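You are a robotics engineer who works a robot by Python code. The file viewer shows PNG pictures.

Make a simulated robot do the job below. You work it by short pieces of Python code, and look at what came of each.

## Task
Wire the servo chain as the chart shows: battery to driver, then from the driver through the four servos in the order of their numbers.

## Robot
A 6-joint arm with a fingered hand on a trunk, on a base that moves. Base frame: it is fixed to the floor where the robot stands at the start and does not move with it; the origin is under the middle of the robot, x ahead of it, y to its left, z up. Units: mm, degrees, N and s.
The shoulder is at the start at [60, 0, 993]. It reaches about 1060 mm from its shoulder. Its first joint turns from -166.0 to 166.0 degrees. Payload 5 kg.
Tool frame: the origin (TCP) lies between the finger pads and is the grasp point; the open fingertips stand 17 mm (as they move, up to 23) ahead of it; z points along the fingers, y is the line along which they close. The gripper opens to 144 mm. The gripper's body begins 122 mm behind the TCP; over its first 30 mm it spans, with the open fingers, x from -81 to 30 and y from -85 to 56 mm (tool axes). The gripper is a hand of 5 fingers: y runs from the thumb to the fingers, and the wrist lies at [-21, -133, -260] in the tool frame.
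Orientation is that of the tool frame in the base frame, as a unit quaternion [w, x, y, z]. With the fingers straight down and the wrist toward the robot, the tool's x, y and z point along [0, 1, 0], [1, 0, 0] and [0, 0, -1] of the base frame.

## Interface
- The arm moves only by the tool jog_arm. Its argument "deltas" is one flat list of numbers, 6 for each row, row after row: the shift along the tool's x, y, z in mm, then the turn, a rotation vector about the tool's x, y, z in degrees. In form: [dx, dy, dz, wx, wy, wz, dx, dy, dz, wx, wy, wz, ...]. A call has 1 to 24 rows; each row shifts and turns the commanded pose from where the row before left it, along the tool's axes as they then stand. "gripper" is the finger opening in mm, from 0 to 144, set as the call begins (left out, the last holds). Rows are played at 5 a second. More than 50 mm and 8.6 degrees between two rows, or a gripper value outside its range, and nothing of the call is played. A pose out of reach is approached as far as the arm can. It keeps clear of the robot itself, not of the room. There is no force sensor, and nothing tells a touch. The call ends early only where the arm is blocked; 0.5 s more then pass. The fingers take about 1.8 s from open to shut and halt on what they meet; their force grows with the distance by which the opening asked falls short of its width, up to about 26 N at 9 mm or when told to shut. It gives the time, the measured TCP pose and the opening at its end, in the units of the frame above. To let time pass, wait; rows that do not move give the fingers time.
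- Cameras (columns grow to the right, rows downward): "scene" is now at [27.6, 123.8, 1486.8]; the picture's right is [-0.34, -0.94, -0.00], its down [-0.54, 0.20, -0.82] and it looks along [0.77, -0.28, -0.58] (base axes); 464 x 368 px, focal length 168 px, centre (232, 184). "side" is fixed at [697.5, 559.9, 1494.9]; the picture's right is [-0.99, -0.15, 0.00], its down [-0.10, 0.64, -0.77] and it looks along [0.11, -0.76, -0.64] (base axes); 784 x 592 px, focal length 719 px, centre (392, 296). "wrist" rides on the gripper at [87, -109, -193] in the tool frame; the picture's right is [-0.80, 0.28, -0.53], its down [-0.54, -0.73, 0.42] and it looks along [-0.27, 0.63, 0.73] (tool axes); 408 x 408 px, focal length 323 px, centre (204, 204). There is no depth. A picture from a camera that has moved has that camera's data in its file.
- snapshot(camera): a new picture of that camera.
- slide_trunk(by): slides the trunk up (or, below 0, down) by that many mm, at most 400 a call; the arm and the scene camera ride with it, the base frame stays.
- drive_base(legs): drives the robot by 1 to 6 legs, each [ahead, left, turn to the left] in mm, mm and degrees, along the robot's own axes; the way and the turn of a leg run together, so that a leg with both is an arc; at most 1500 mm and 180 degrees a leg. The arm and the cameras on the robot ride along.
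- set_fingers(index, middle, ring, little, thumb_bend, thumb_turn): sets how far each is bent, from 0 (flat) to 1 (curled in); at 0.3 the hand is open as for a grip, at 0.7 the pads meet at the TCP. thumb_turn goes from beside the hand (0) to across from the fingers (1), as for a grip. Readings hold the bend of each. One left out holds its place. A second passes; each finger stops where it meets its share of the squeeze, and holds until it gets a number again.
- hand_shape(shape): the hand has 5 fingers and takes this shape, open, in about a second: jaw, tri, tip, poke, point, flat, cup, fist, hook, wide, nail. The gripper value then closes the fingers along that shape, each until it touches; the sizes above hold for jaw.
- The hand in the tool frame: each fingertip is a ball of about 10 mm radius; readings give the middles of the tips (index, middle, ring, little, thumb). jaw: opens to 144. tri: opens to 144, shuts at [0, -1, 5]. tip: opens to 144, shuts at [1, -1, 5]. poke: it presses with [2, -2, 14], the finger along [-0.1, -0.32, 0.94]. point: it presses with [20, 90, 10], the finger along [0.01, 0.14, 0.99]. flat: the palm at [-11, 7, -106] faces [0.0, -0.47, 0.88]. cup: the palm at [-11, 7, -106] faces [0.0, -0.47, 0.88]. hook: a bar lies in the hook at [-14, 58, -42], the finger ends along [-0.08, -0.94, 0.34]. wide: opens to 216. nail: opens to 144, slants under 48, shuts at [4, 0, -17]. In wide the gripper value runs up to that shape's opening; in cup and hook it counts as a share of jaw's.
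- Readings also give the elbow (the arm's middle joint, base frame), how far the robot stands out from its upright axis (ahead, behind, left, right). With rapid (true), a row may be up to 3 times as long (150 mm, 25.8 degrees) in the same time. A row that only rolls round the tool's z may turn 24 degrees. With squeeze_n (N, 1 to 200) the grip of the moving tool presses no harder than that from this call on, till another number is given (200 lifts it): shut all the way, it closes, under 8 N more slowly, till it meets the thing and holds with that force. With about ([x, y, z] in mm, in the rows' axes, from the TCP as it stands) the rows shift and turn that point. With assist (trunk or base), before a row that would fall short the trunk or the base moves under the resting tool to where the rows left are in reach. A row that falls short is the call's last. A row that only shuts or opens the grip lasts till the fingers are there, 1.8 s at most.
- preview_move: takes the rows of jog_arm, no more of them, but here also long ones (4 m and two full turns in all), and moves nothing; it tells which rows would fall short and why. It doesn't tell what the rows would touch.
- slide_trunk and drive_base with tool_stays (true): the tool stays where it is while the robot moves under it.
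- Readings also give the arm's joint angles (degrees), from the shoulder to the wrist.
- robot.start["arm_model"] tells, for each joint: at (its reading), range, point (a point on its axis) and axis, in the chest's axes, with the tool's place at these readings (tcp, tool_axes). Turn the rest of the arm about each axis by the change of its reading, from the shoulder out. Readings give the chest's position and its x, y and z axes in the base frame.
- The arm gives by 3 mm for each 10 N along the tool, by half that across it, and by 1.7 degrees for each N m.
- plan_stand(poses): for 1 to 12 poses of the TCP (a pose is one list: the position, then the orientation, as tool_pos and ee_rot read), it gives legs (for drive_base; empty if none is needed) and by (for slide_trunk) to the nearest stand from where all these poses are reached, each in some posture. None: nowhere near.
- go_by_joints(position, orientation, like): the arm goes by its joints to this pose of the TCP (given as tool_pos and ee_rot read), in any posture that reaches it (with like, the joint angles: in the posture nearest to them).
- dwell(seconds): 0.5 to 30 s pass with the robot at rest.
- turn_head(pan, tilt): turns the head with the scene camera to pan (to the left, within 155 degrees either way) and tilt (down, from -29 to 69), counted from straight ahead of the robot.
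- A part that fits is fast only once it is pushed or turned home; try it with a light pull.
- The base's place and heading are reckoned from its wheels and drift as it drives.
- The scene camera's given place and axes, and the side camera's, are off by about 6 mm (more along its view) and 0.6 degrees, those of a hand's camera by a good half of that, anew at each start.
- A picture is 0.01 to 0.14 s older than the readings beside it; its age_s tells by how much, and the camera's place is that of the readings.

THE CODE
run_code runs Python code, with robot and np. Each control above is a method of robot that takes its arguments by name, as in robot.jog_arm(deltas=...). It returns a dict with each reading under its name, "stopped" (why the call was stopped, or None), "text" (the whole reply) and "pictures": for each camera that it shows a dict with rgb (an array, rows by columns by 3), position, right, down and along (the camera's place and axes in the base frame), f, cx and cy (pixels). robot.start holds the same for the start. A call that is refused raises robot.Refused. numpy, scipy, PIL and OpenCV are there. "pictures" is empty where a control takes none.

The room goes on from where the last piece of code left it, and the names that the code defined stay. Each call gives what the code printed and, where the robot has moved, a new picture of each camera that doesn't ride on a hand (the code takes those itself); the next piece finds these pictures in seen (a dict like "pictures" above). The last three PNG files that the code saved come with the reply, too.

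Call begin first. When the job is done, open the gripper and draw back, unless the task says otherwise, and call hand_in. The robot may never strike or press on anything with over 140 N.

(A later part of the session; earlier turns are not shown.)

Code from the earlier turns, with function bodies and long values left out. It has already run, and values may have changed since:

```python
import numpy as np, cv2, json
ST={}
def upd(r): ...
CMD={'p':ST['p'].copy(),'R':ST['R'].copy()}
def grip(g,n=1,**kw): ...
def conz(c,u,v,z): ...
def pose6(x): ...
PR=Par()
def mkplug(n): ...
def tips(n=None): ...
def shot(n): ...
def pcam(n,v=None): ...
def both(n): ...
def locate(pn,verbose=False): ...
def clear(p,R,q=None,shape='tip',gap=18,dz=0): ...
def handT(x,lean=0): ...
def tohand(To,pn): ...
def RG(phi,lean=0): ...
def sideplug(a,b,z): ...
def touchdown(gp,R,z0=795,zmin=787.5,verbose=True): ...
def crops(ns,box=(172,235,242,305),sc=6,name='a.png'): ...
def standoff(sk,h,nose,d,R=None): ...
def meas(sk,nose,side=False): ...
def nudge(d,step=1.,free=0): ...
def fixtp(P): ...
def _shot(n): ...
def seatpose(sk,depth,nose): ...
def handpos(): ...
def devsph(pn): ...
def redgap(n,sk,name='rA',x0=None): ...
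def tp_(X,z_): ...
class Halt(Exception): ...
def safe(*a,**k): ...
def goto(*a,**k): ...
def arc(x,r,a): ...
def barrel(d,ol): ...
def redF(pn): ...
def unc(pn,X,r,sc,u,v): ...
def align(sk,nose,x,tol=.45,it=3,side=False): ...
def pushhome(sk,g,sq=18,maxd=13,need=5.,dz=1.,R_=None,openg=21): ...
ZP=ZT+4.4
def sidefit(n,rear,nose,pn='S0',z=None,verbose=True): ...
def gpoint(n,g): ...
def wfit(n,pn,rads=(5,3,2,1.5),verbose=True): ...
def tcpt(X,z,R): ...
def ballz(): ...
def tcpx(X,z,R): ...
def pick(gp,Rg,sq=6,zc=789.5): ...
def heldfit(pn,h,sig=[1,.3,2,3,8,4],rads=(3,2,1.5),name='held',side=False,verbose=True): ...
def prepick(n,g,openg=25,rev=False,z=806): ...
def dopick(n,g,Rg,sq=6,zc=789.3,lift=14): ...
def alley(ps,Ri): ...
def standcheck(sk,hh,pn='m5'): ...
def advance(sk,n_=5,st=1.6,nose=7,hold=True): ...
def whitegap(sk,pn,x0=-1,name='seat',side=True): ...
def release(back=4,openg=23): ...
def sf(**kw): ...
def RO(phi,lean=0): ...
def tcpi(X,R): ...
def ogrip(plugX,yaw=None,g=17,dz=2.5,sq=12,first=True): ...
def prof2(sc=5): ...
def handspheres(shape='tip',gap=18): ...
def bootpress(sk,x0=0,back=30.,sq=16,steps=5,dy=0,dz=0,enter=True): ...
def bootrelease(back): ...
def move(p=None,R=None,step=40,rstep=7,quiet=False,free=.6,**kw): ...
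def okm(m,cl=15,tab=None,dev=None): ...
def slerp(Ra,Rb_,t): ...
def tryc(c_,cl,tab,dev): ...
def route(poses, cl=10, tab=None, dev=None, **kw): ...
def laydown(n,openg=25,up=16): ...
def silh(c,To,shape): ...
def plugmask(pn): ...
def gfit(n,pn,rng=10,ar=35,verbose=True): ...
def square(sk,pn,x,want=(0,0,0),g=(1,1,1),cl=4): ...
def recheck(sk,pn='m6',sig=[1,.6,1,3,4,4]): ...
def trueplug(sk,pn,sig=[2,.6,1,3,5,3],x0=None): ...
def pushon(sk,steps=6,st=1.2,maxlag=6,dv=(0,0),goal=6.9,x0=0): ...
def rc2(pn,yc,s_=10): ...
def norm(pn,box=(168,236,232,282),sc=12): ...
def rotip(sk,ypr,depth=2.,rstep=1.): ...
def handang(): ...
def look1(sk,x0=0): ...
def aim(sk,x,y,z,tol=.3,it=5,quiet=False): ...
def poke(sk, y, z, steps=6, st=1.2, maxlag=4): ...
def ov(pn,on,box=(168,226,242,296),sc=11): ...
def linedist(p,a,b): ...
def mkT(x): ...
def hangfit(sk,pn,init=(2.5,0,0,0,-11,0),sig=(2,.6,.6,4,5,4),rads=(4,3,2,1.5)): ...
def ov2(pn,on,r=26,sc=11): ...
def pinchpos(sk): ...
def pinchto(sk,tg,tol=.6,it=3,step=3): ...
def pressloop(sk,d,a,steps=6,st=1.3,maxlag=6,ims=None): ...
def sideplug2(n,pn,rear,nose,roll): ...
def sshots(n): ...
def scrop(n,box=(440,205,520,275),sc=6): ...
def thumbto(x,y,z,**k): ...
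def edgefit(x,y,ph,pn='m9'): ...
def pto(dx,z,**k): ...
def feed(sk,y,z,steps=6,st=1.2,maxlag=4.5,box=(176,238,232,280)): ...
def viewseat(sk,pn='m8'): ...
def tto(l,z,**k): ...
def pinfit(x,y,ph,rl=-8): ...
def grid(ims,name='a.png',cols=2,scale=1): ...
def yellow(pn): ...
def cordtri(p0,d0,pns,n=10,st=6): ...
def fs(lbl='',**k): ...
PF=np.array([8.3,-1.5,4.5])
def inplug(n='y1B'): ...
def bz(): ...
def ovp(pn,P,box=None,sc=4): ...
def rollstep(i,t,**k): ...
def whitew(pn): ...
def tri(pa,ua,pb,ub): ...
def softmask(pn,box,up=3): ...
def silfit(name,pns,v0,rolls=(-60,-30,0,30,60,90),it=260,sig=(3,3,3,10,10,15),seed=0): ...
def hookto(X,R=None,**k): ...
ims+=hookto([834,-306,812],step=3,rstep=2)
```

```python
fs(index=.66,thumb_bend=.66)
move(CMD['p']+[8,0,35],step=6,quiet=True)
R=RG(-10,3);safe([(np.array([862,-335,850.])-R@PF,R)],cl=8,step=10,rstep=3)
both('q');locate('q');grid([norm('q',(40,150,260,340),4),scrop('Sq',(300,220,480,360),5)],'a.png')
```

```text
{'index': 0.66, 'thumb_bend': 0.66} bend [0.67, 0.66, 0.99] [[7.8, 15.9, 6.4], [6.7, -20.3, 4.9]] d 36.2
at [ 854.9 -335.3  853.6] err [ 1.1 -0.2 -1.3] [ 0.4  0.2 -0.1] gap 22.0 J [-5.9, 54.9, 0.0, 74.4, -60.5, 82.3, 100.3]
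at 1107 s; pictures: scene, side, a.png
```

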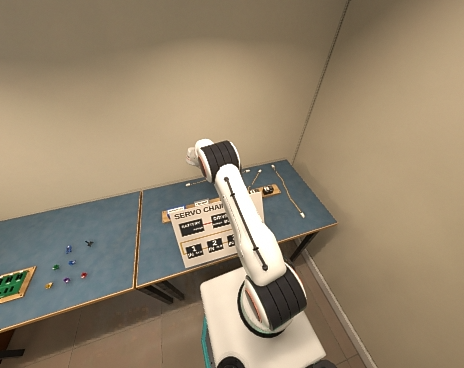

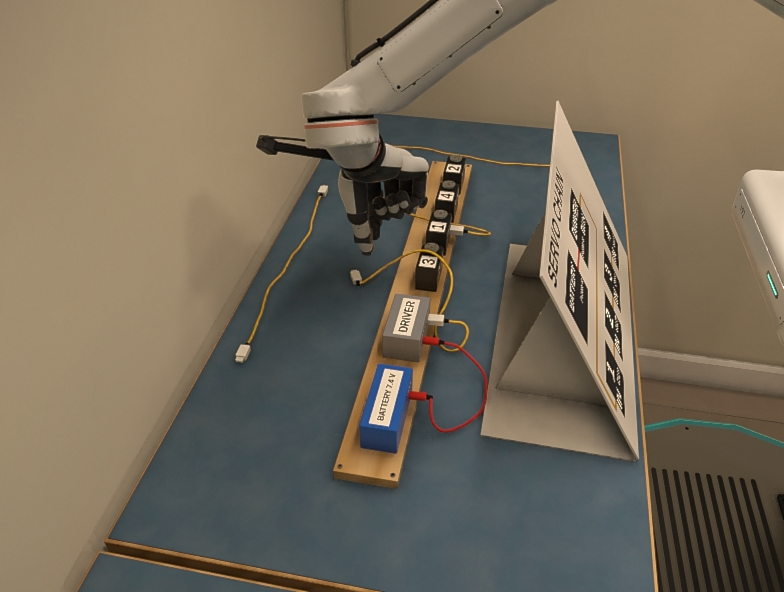

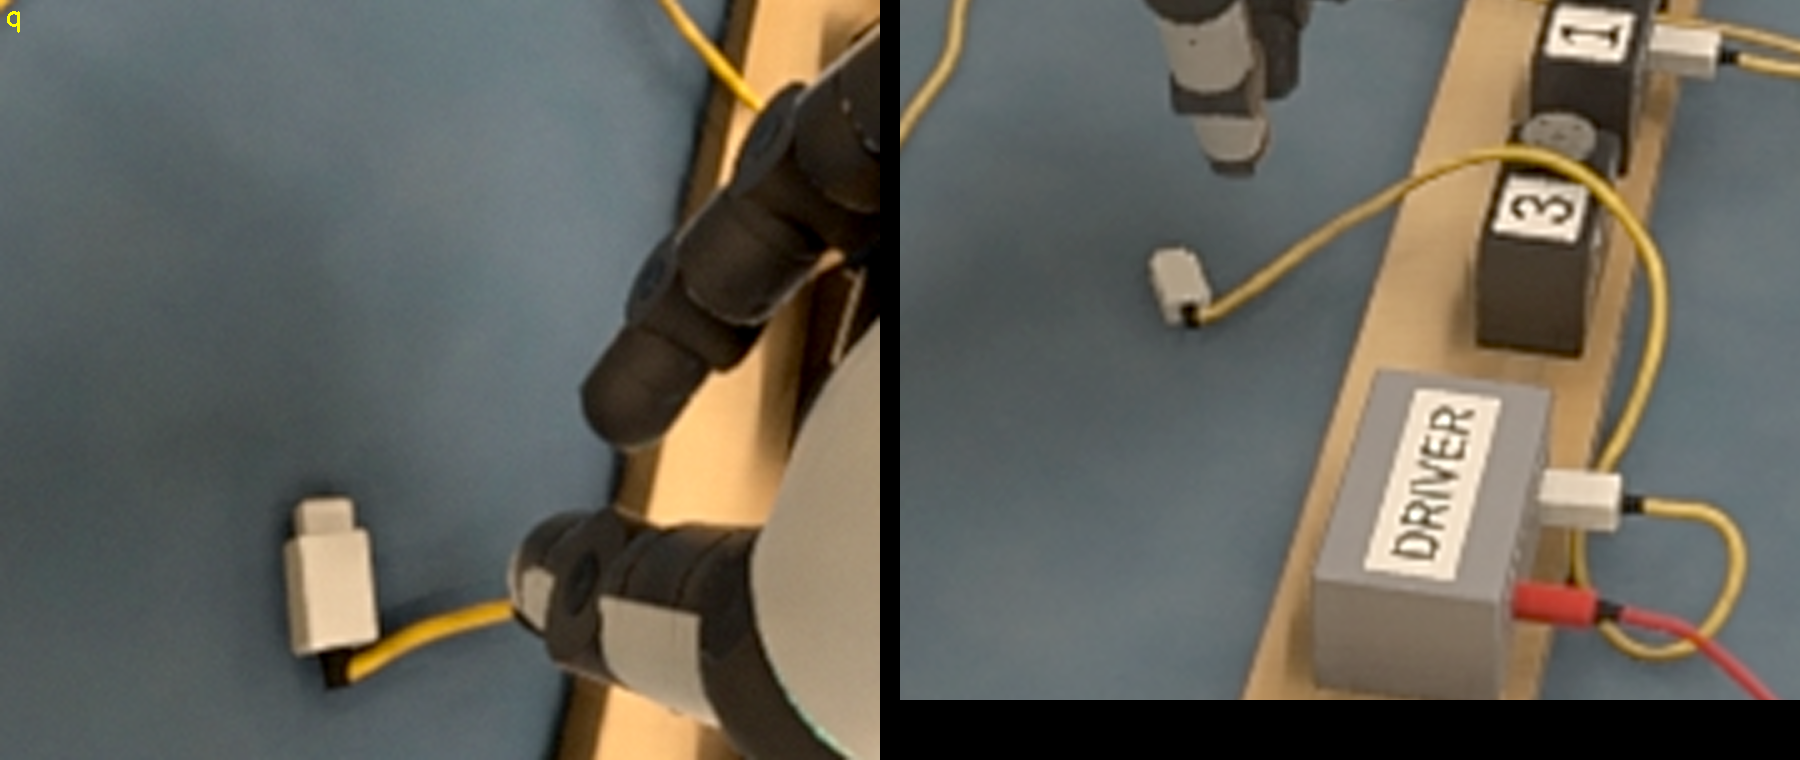

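```python
X=conz(pcam('q'),40+327/4,150+535/4,788);print(X)
PR.add('y1B',[X[0],X[1],ZP,-75,0,0],[6,6,.01,15,.01,.01]);mkplug('y1B');gfit('y1B','q')
grid([ov2('q',['y1B'],34,8),ov2('Sq',['y1B'],24,11)],'a.png')
print(gpoint('y1B',28),gpoint('y1B',12))
```

```text
[ 890.3 -329.7  788. ]
  search [ 889.3 -331.4  784.4  -68.     0.     0. ] 705.0
  y1B @ q [ 889.3 -330.4  784.4  -66.6   -0.    -0. ]
[ 878.2 -304.7  784.4] [ 884.5 -319.4  784.4]
at 1107 s; pictures: a.png
```

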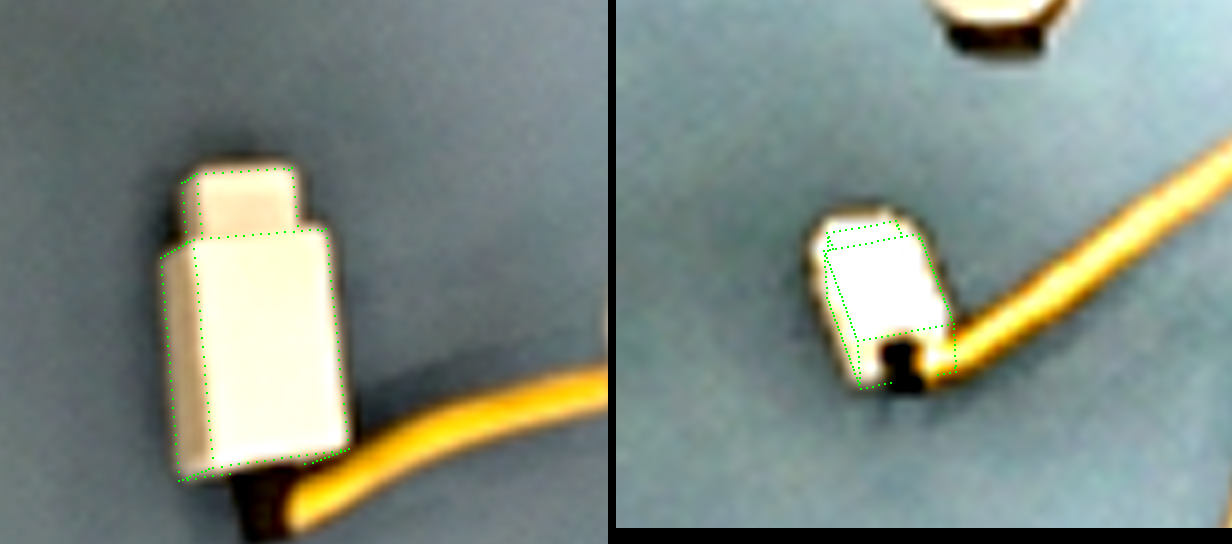

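```python
upd(robot.hand_shape(shape='tip'));grip(0,n=3,squeeze_n=4);print(tips().tolist())
th=np.array([0,-8.3,4.8]);R=RG(0,0)
def thto(X,**k):
    move(np.array(X,float)-R@th,R,quiet=True,**k);print(np.round(ST['p']+ST['R']@th,1))
print(clear(np.array([868,-338,794.5])-R@th,R,None,'tip',0))
thto([868,-338,830],step=10,rstep=3);thto([868,-338,803],step=6);thto([868,-338,796],step=3,free=.3)
move(CMD['p']+[0,0,794.7-(ST['p']+ST['R']@th)[2]],step=2,quiet=True,free=0);zc=CMD['p'][2]+(R@th)[2];print(np.round(ST['p']+ST['R']@th,1),zc)
ims=[]
for X in ([879,-332],[889,-327.5],[897,-324]):
    thto(X+[zc],step=2,free=0);both('q');ims+=[norm('q',(110,210,250,330),5),scrop('Sq',(320,245,410,315),8)]
grid(ims,'a.png',2)
```

```text
[[2.0, 6.1, 5.1], [-0.6, -11.0, 3.8]]
{'chart': 161, 'dev': 11, 'table': 4, 'wall': 66, 'rwall': 485}
[ 865.7 -337.7  830.9]
[ 870.  -338.4  802.6]
[ 867.9 -338.1  795.8]
[ 867.3 -338.3  795.9] 794.8565903668193
[ 879.7 -331.7  795.2]
[ 890.2 -327.6  794.9]
[ 896.4 -322.9  795.3]
at 1122 s; pictures: scene, side, a.png
```

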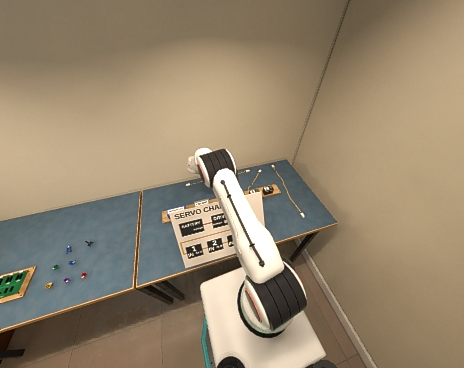

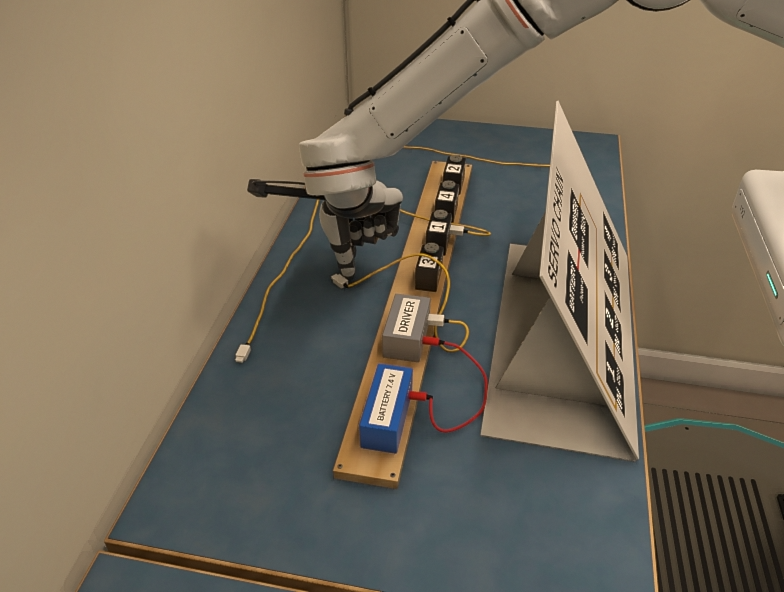

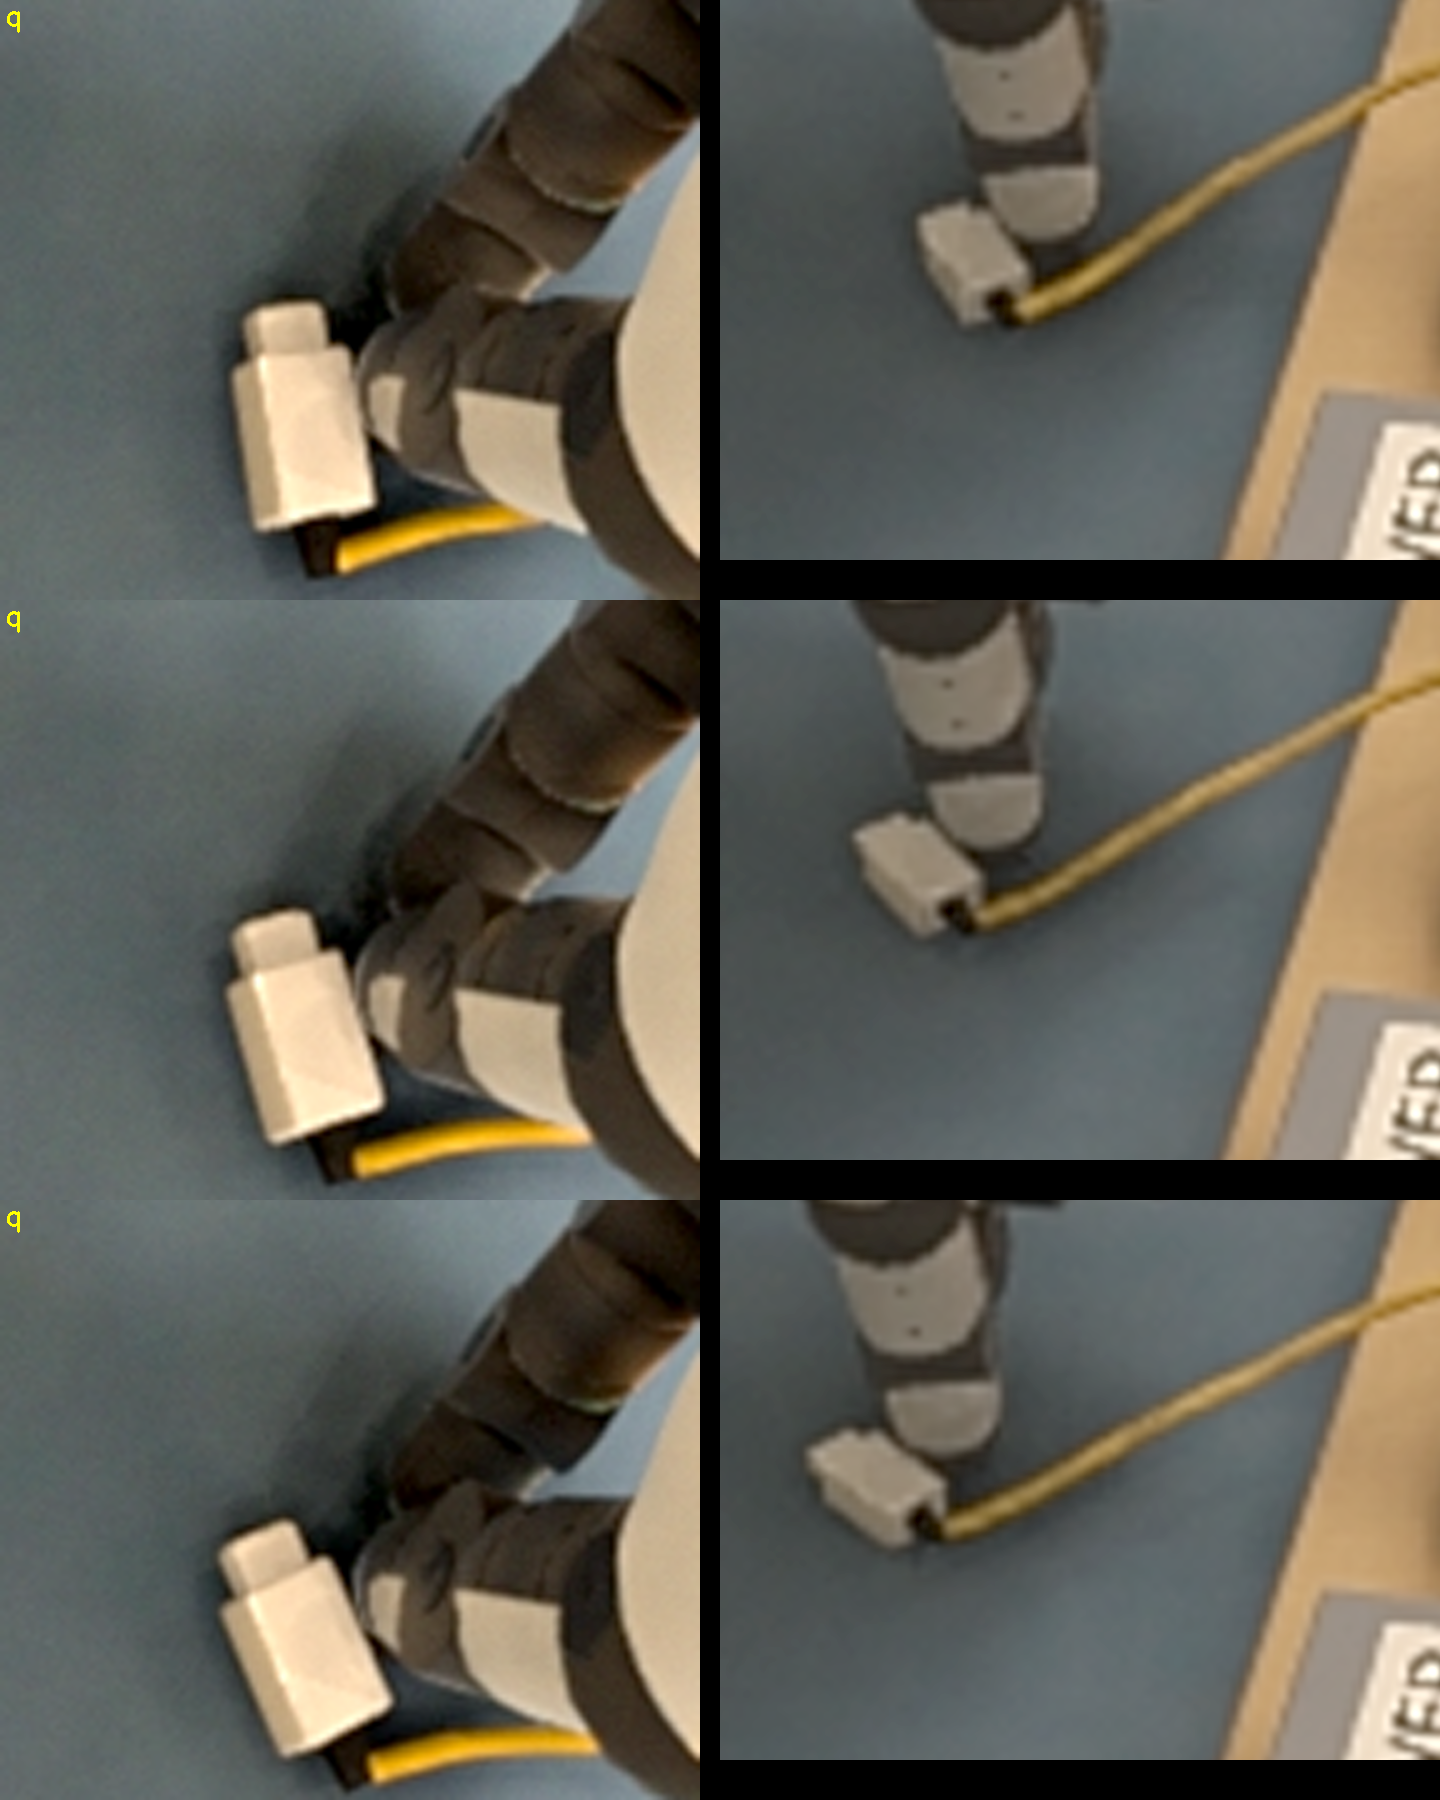

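```python
thto([893,-329,zc],step=3,free=0);both('q')
X=conz(pcam('q'),110+270/5,210+(1580-1200)/5,788)
PR.add('y1B',[912,-322,ZP,-38,0,0],[6,6,.01,15,.01,.01]);mkplug('y1B');gfit('y1B','q')
ims=[ov2('q',['y1B'],34,8)]
Rp,tp=pose6(PR.v['y1B']);A=tp+Rp@[-1,-17,0];B=tp+Rp@[-2,-5,0];print(A,B)
thto([A[0],A[1],zc],step=3,free=0);thto([B[0],B[1],zc],step=2,free=0);both('q');ims+=[norm('q',(110,210,250,330),5)]
grid(ims,'a.png',2)
```

```text
[ 893.5 -328.8  794. ]
  search [ 915.9 -313.1  784.4  -39.     0.     0. ] 959.0
  y1B @ q [ 915.6 -313.3  784.4  -39.9   -0.    -0. ]
[ 903.9 -325.7  784.4] [ 910.9 -315.9  784.4]
[ 904.9 -325.9  794.8]
[ 911.  -316.4  793.8]
at 1126 s; pictures: scene, side, a.png
```

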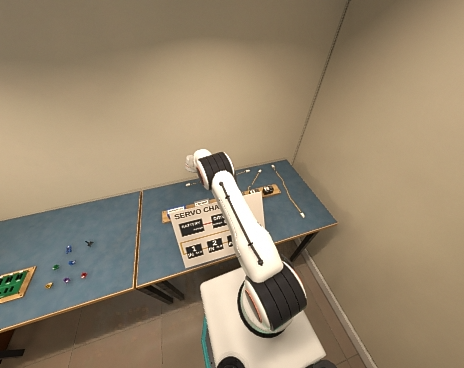

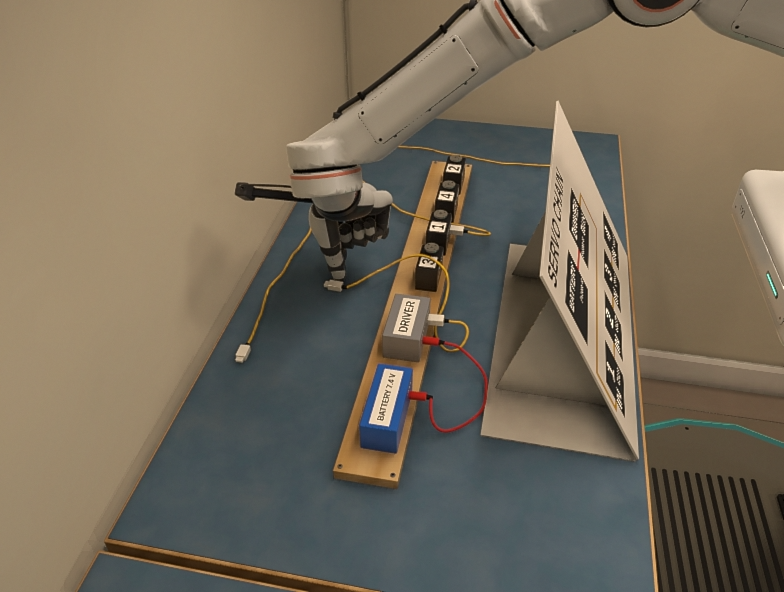

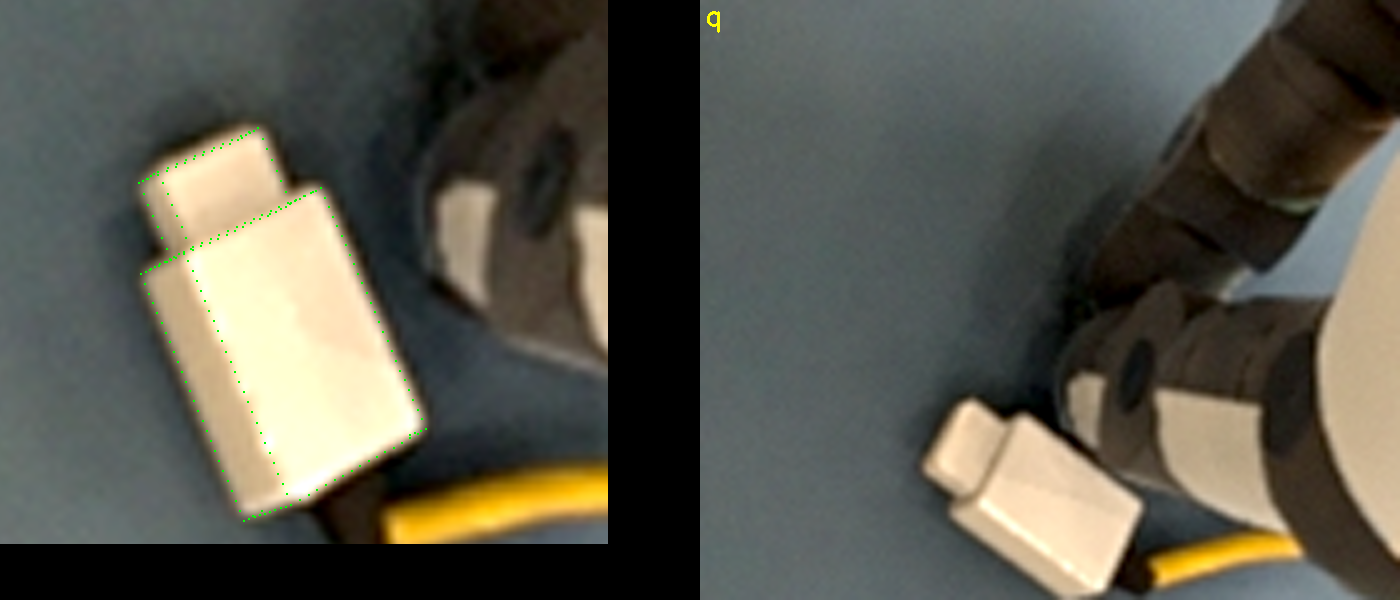

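```python
thto([909,-323,zc+2],step=3,free=0);thto([905,-320,835],step=8)
upd(robot.hand_shape(shape='nail'));grip(25,n=4)
R=RG(-5);move(tcpx([900,-300],818,R),R,step=10,quiet=True)
both('q');PR.add('y1B',[921,-302,ZP,-8,0,0],[6,6,.01,15,.01,.01]);mkplug('y1B');gfit('y1B','q')
grid([ov2('q',['y1B'],44,7),ov2('Sq',['y1B'],30,10)],'a.png')
```

```text
[ 909.2 -322.7  797. ]
[ 905.3 -321.5  834.8]
  search [ 925.  -297.9  784.4   -7.     0.     0. ] 812.0
  y1B @ q [ 924.6 -297.6  784.4   -7.3    0.    -0. ]
at 1133 s; pictures: scene, side, a.png
```

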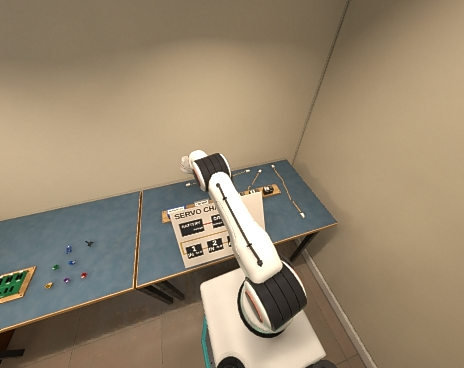

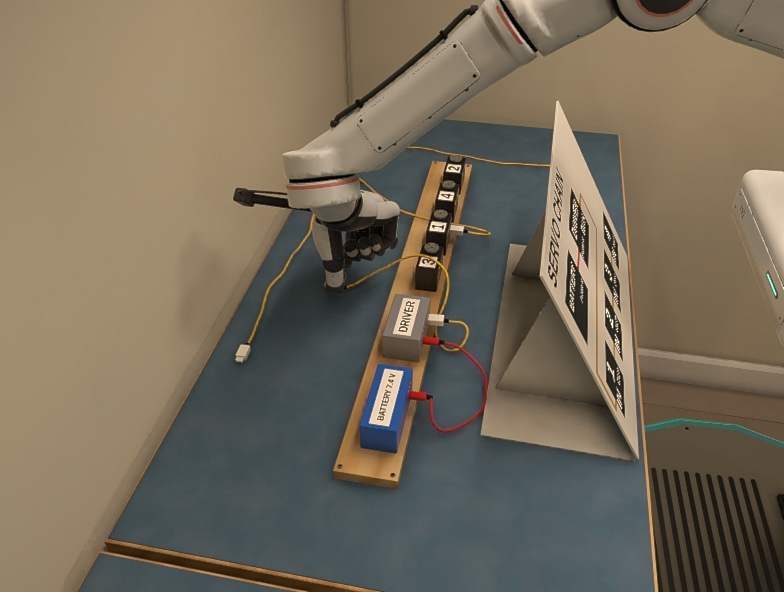

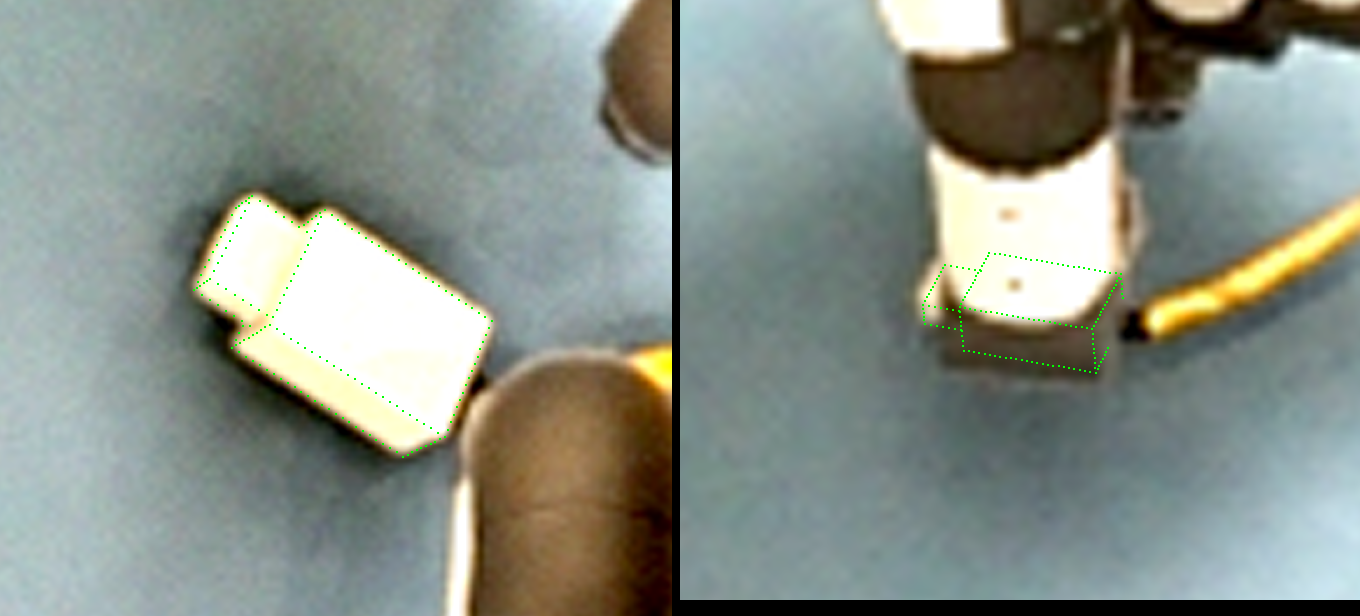

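```python
Rg=RG(-6);gp=gpoint('y1B',16);print(clear(tcpx(gp,790,Rg),Rg,None,'nail',20))
grip(19,n=2);print(tips().tolist())
move(tcpx(gp,803,Rg),Rg,step=6,quiet=True,free=.5);move(tcpx(gp,797,Rg),Rg,step=3,quiet=True,free=.3)
for z in (795,793.5,792,790.5,789.5):
    move(tcpx(gp,z,Rg),Rg,step=1.5,quiet=True,free=0);print(z,round(ballz(),1),np.round((ST['p']+tips()@ST['R'].T)[:,2],1))
both('q');gfit('y1B','q',rng=3,ar=10);ims=[ov2('q',['y1B'],36,8)]
grid(ims,'a.png')
```

```text
{'chart': 190, 'dev': 26, 'table': 0, 'wall': 19, 'rwall': 536}
[[3.7, 20.6, -16.4], [2.4, -21.0, -18.9]]
795 796.1 [795.1 795.4]
793.5 794.3 [793.3 793.6]
792 792.1 [791.1 791.4]
790.5 791.9 [791.  791.1]
789.5 790.6 [789.7 789.8]
  search [ 923.5 -297.2  784.4  -11.3    0.    -0. ] 617.0
  y1B @ q [ 924.  -296.3  784.4   -6.8    0.    -0. ]
at 1140 s; pictures: scene, side, a.png
```

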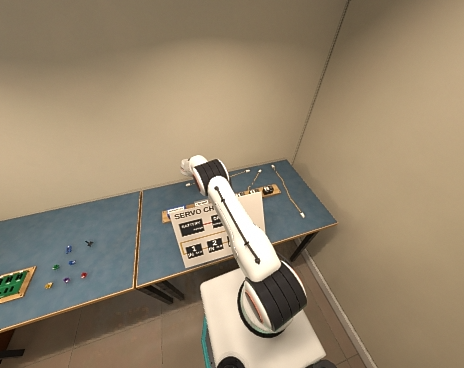

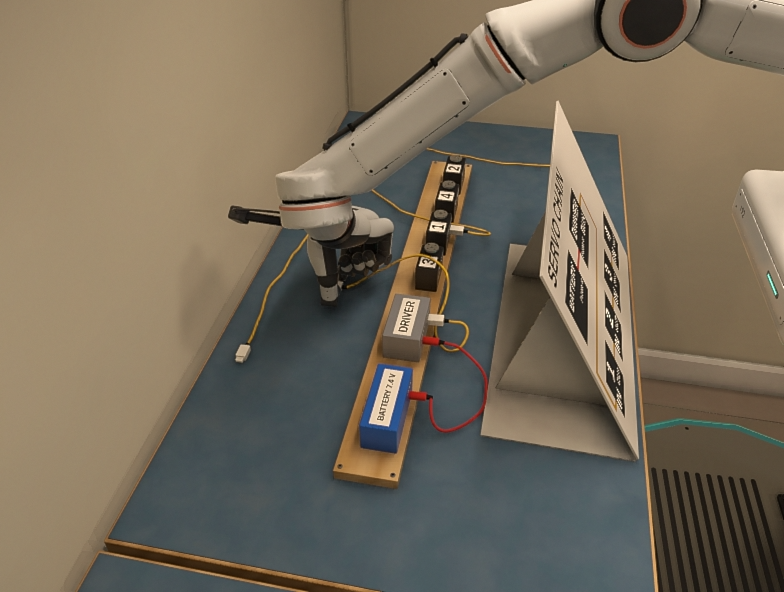

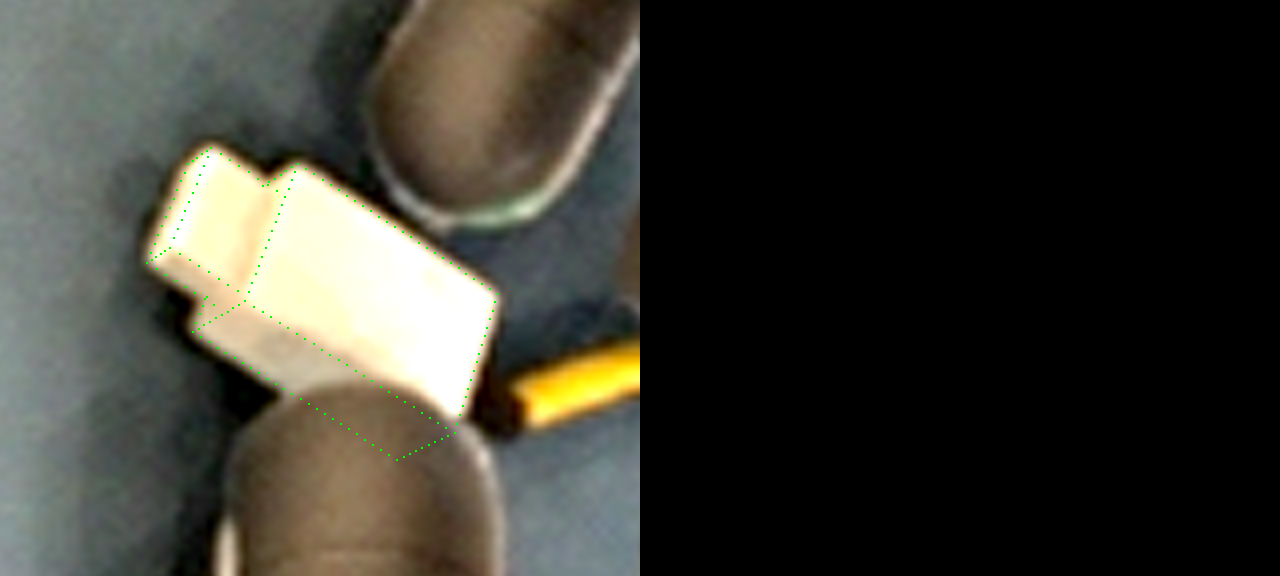

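```python
move(tcpx(gp,795.5,Rg),Rg,step=2,quiet=True,free=0);print(ballz())
move(CMD['p']+[0,0,(796.2-ballz())*.9],step=2,quiet=True,free=0);print(ballz())
r=grip(0,n=1,squeeze_n=6);r=grip(0,n=4);print('ball',ballz(),'gap',r['finger_gap'],tips().tolist())
shot('g0');wfit('y1B','g0',(3,2,1.5));h0=tohand(pose6(PR.v['y1B']),'g0');print('in hand',h0);ims=[ov2('g0',['y1B'],30,9)]
move(CMD['p']+[0,0,8],step=3,quiet=True,free=0);both('g1');ims.append(heldfit('g1',h0));ims.append(norm('g1',(150,215,240,300),7));ims.append(scrop('Sg1',(300,255,380,320),8))
grid(ims,'a.png')
```

```text
795.5983252098985
795.5983252098985
ball 796.9053811497855 gap 7.1 [[4.1, 13.5, -15.0], [3.2, -16.1, -18.1]]
  y1B @ g0 [ 924.8 -296.6  784.4   -4.4    0.    -0. ]
in hand [18.7  0.1  4.9  1.5  0.   0.2]
  held@ g1 [18.6, 0.3, 3.5, 1.6, 5.1, -0.2] +- [0.2, 0.3, 0.5, 0.9, 1.5, 2.1] gap 7.0
at 1144 s; pictures: scene, side, a.png
```

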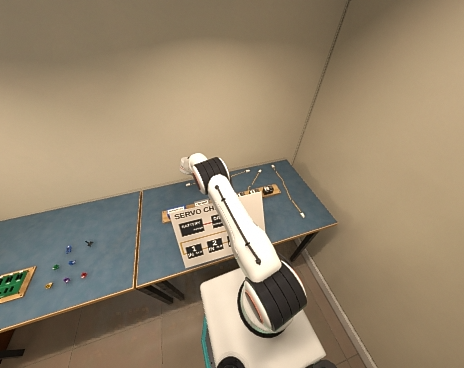

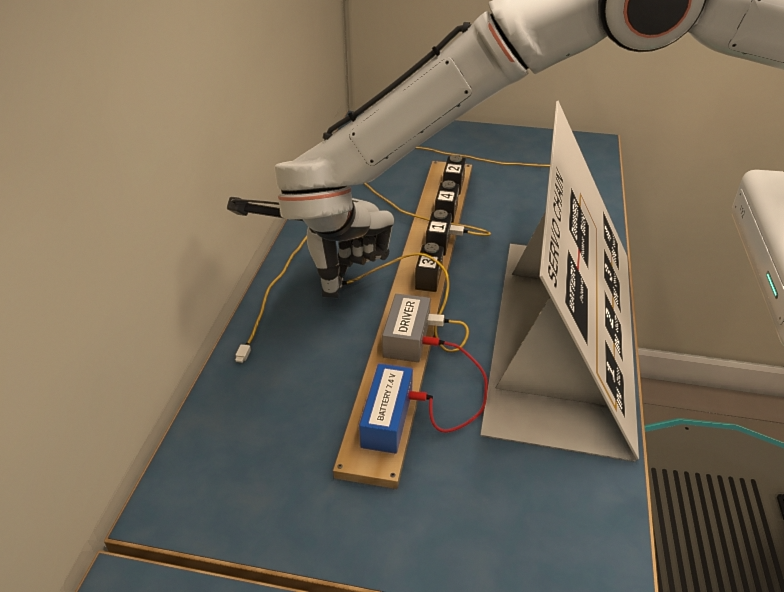

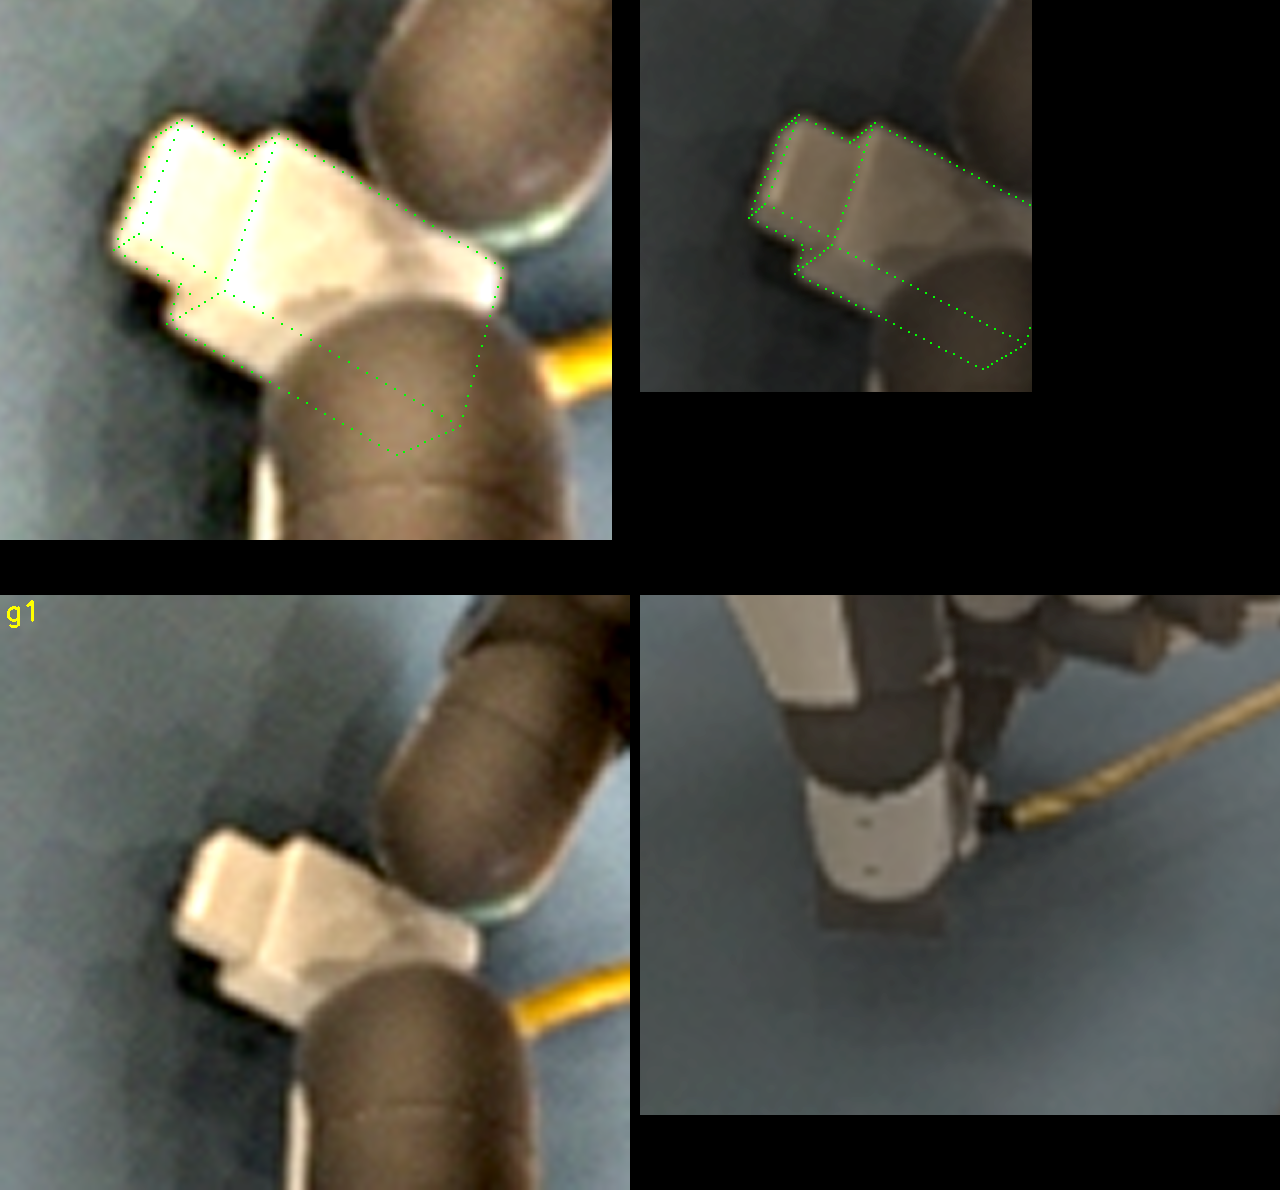

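```python
ims=[norm('g1',(160,235,235,295),8)];h=PR.v['held'].copy()
move(CMD['p']+[-10,0,6],step=3,quiet=True,free=.4);upd(robot.dwell(seconds=3));shot('g2');heldfit('g2',h);ims.append(norm('g2',(160,235,235,295),8))
move(CMD['p']+[-5,-25,0],step=6,quiet=True);move(CMD['p']+[0,25,0],step=6,quiet=True);upd(robot.dwell(seconds=3));shot('g3');heldfit('g3',h);ims.append(norm('g3',(160,235,235,295),8))
grid(ims,'a.png',3);print(tips().tolist())
```

```text
held@ g2 [18.9, 0.5, 1.3, 0.4, 17.7, 0.1] +- [0.2, 0.3, 0.6, 1.2, 2.0, 3.4] gap 7.2
  held@ g3 [18.9, 0.5, 0.0, 0.3, 9.9, 0.1] +- [0.2, 0.3, 0.6, 1.3, 2.2, 3.4] gap 6.3
[[5.3, 13.6, -16.0], [4.0, -16.1, -17.1]]
at 1154 s; pictures: scene, side, a.png
```

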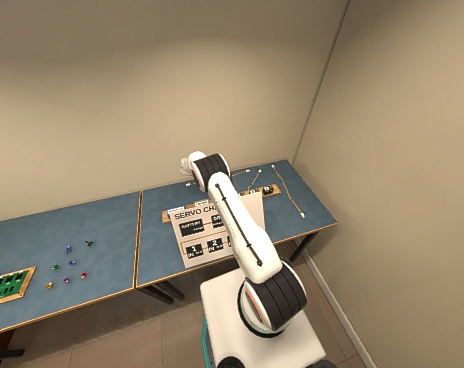

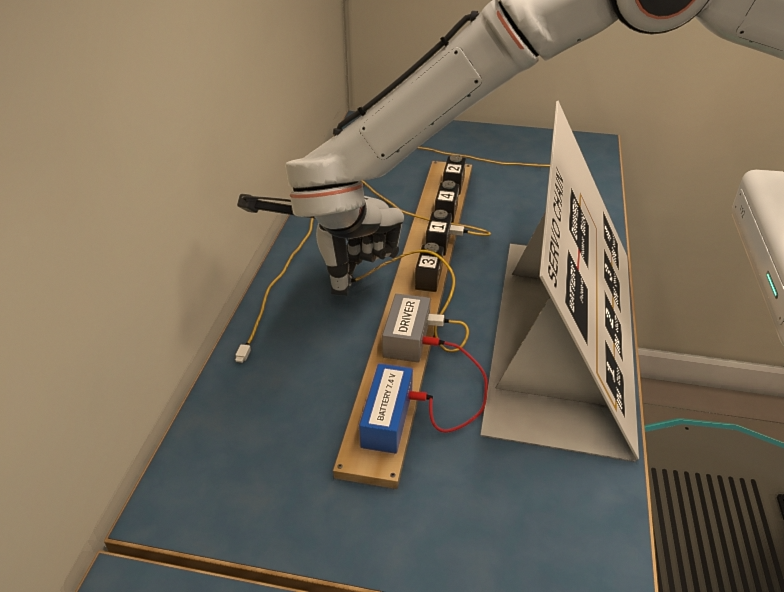

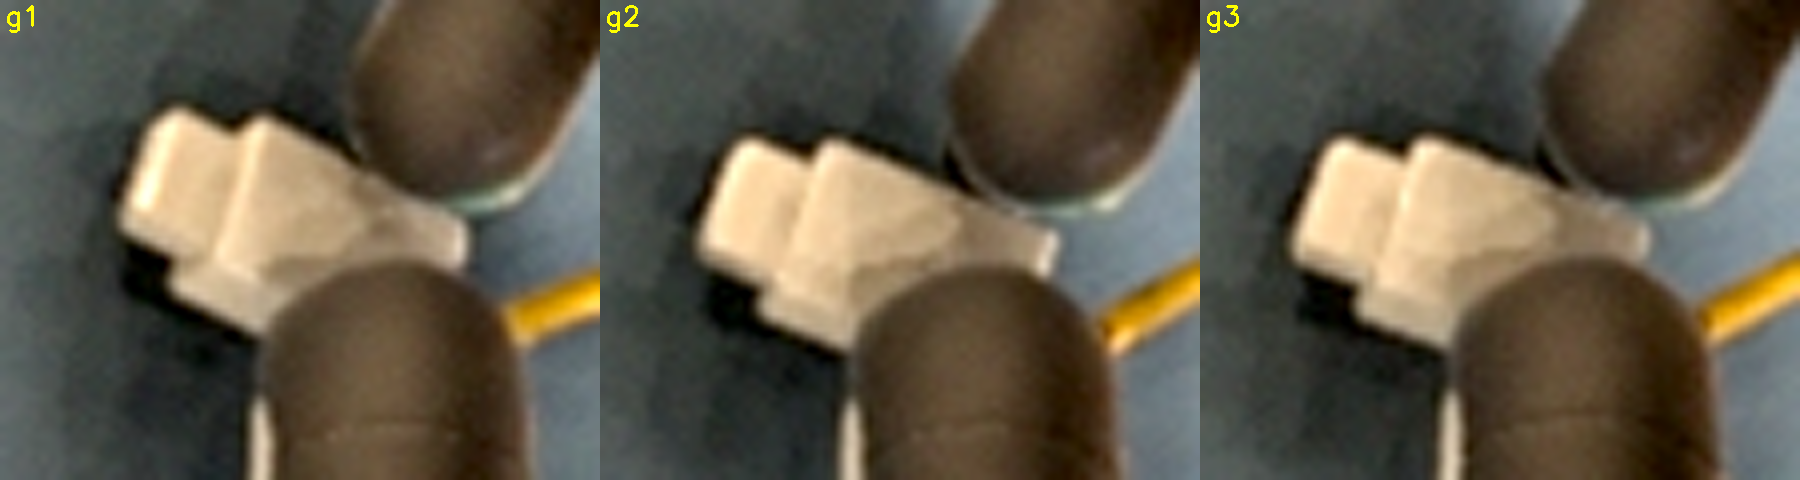

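```python
move(CMD['p']+[12,0,800-ballz()],step=3,quiet=True,free=0);move(CMD['p']+[2,0,796.2-ballz()],step=1.5,quiet=True,free=0);print(ballz())
shot('g1');h=np.array([18.7,.2,4.9,1.5,0,0]);heldfit('g1',h);ims=[norm('g1',(160,235,235,295),8)]
r=grip(0,n=4,squeeze_n=15);print(r['finger_gap'],tips().tolist(),ballz())
shot('g1');heldfit('g1',h);ims+=[norm('g1',(160,235,235,295),8)];h=PR.v['held'].copy()
move(CMD['p']+[0,0,8],step=3,quiet=True,free=0);shot('g2');heldfit('g2',h);ims.append(norm('g2',(160,235,235,295),8))
move(CMD['p']+[-10,0,6],step=3,quiet=True,free=.4);upd(robot.dwell(seconds=3));shot('g2');heldfit('g2',h);ims.append(norm('g2',(160,235,235,295),8))
move(CMD['p']+[-5,-25,0],step=6,quiet=True);move(CMD['p']+[0,25,0],step=6,quiet=True);upd(robot.dwell(seconds=3));shot('g3');heldfit('g3',h);ims.append(norm('g3',(160,235,235,295),8))
grid(ims,'a.png',3);print(tips().tolist())
```

```text
798.2053811497855
  held@ g1 [18.9, 0.3, 3.5, 2.5, -0.1, -2.2] +- [0.2, 0.3, 0.5, 1.0, 1.5, 1.8] gap 6.8
6.9 [[4.3, 12.7, -15.5], [3.1, -15.2, -17.9]] 798.2053811497855
  held@ g1 [18.7, 0.3, 3.8, 2.4, 0.8, -0.5] +- [0.2, 0.3, 0.5, 0.9, 1.4, 2.1] gap 6.9
  held@ g2 [19.3, 0.4, 3.9, 0.3, 3.7, -1.3] +- [0.2, 0.3, 0.5, 1.0, 1.6, 2.3] gap 6.0
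  held@ g2 [19.3, 0.3, 3.9, 0.0, 3.4, 1.4] +- [0.2, 0.3, 0.5, 1.0, 1.6, 1.6] gap 6.0
  held@ g3 [18.5, 0.4, 2.7, 3.4, -1.2, -1.8] +- [0.2, 0.3, 0.5, 1.0, 1.6, 1.7] gap 5.8
[[5.0, 13.3, -15.8], [2.9, -16.0, -16.9]]
at 1168 s; pictures: scene, side, a.png
```

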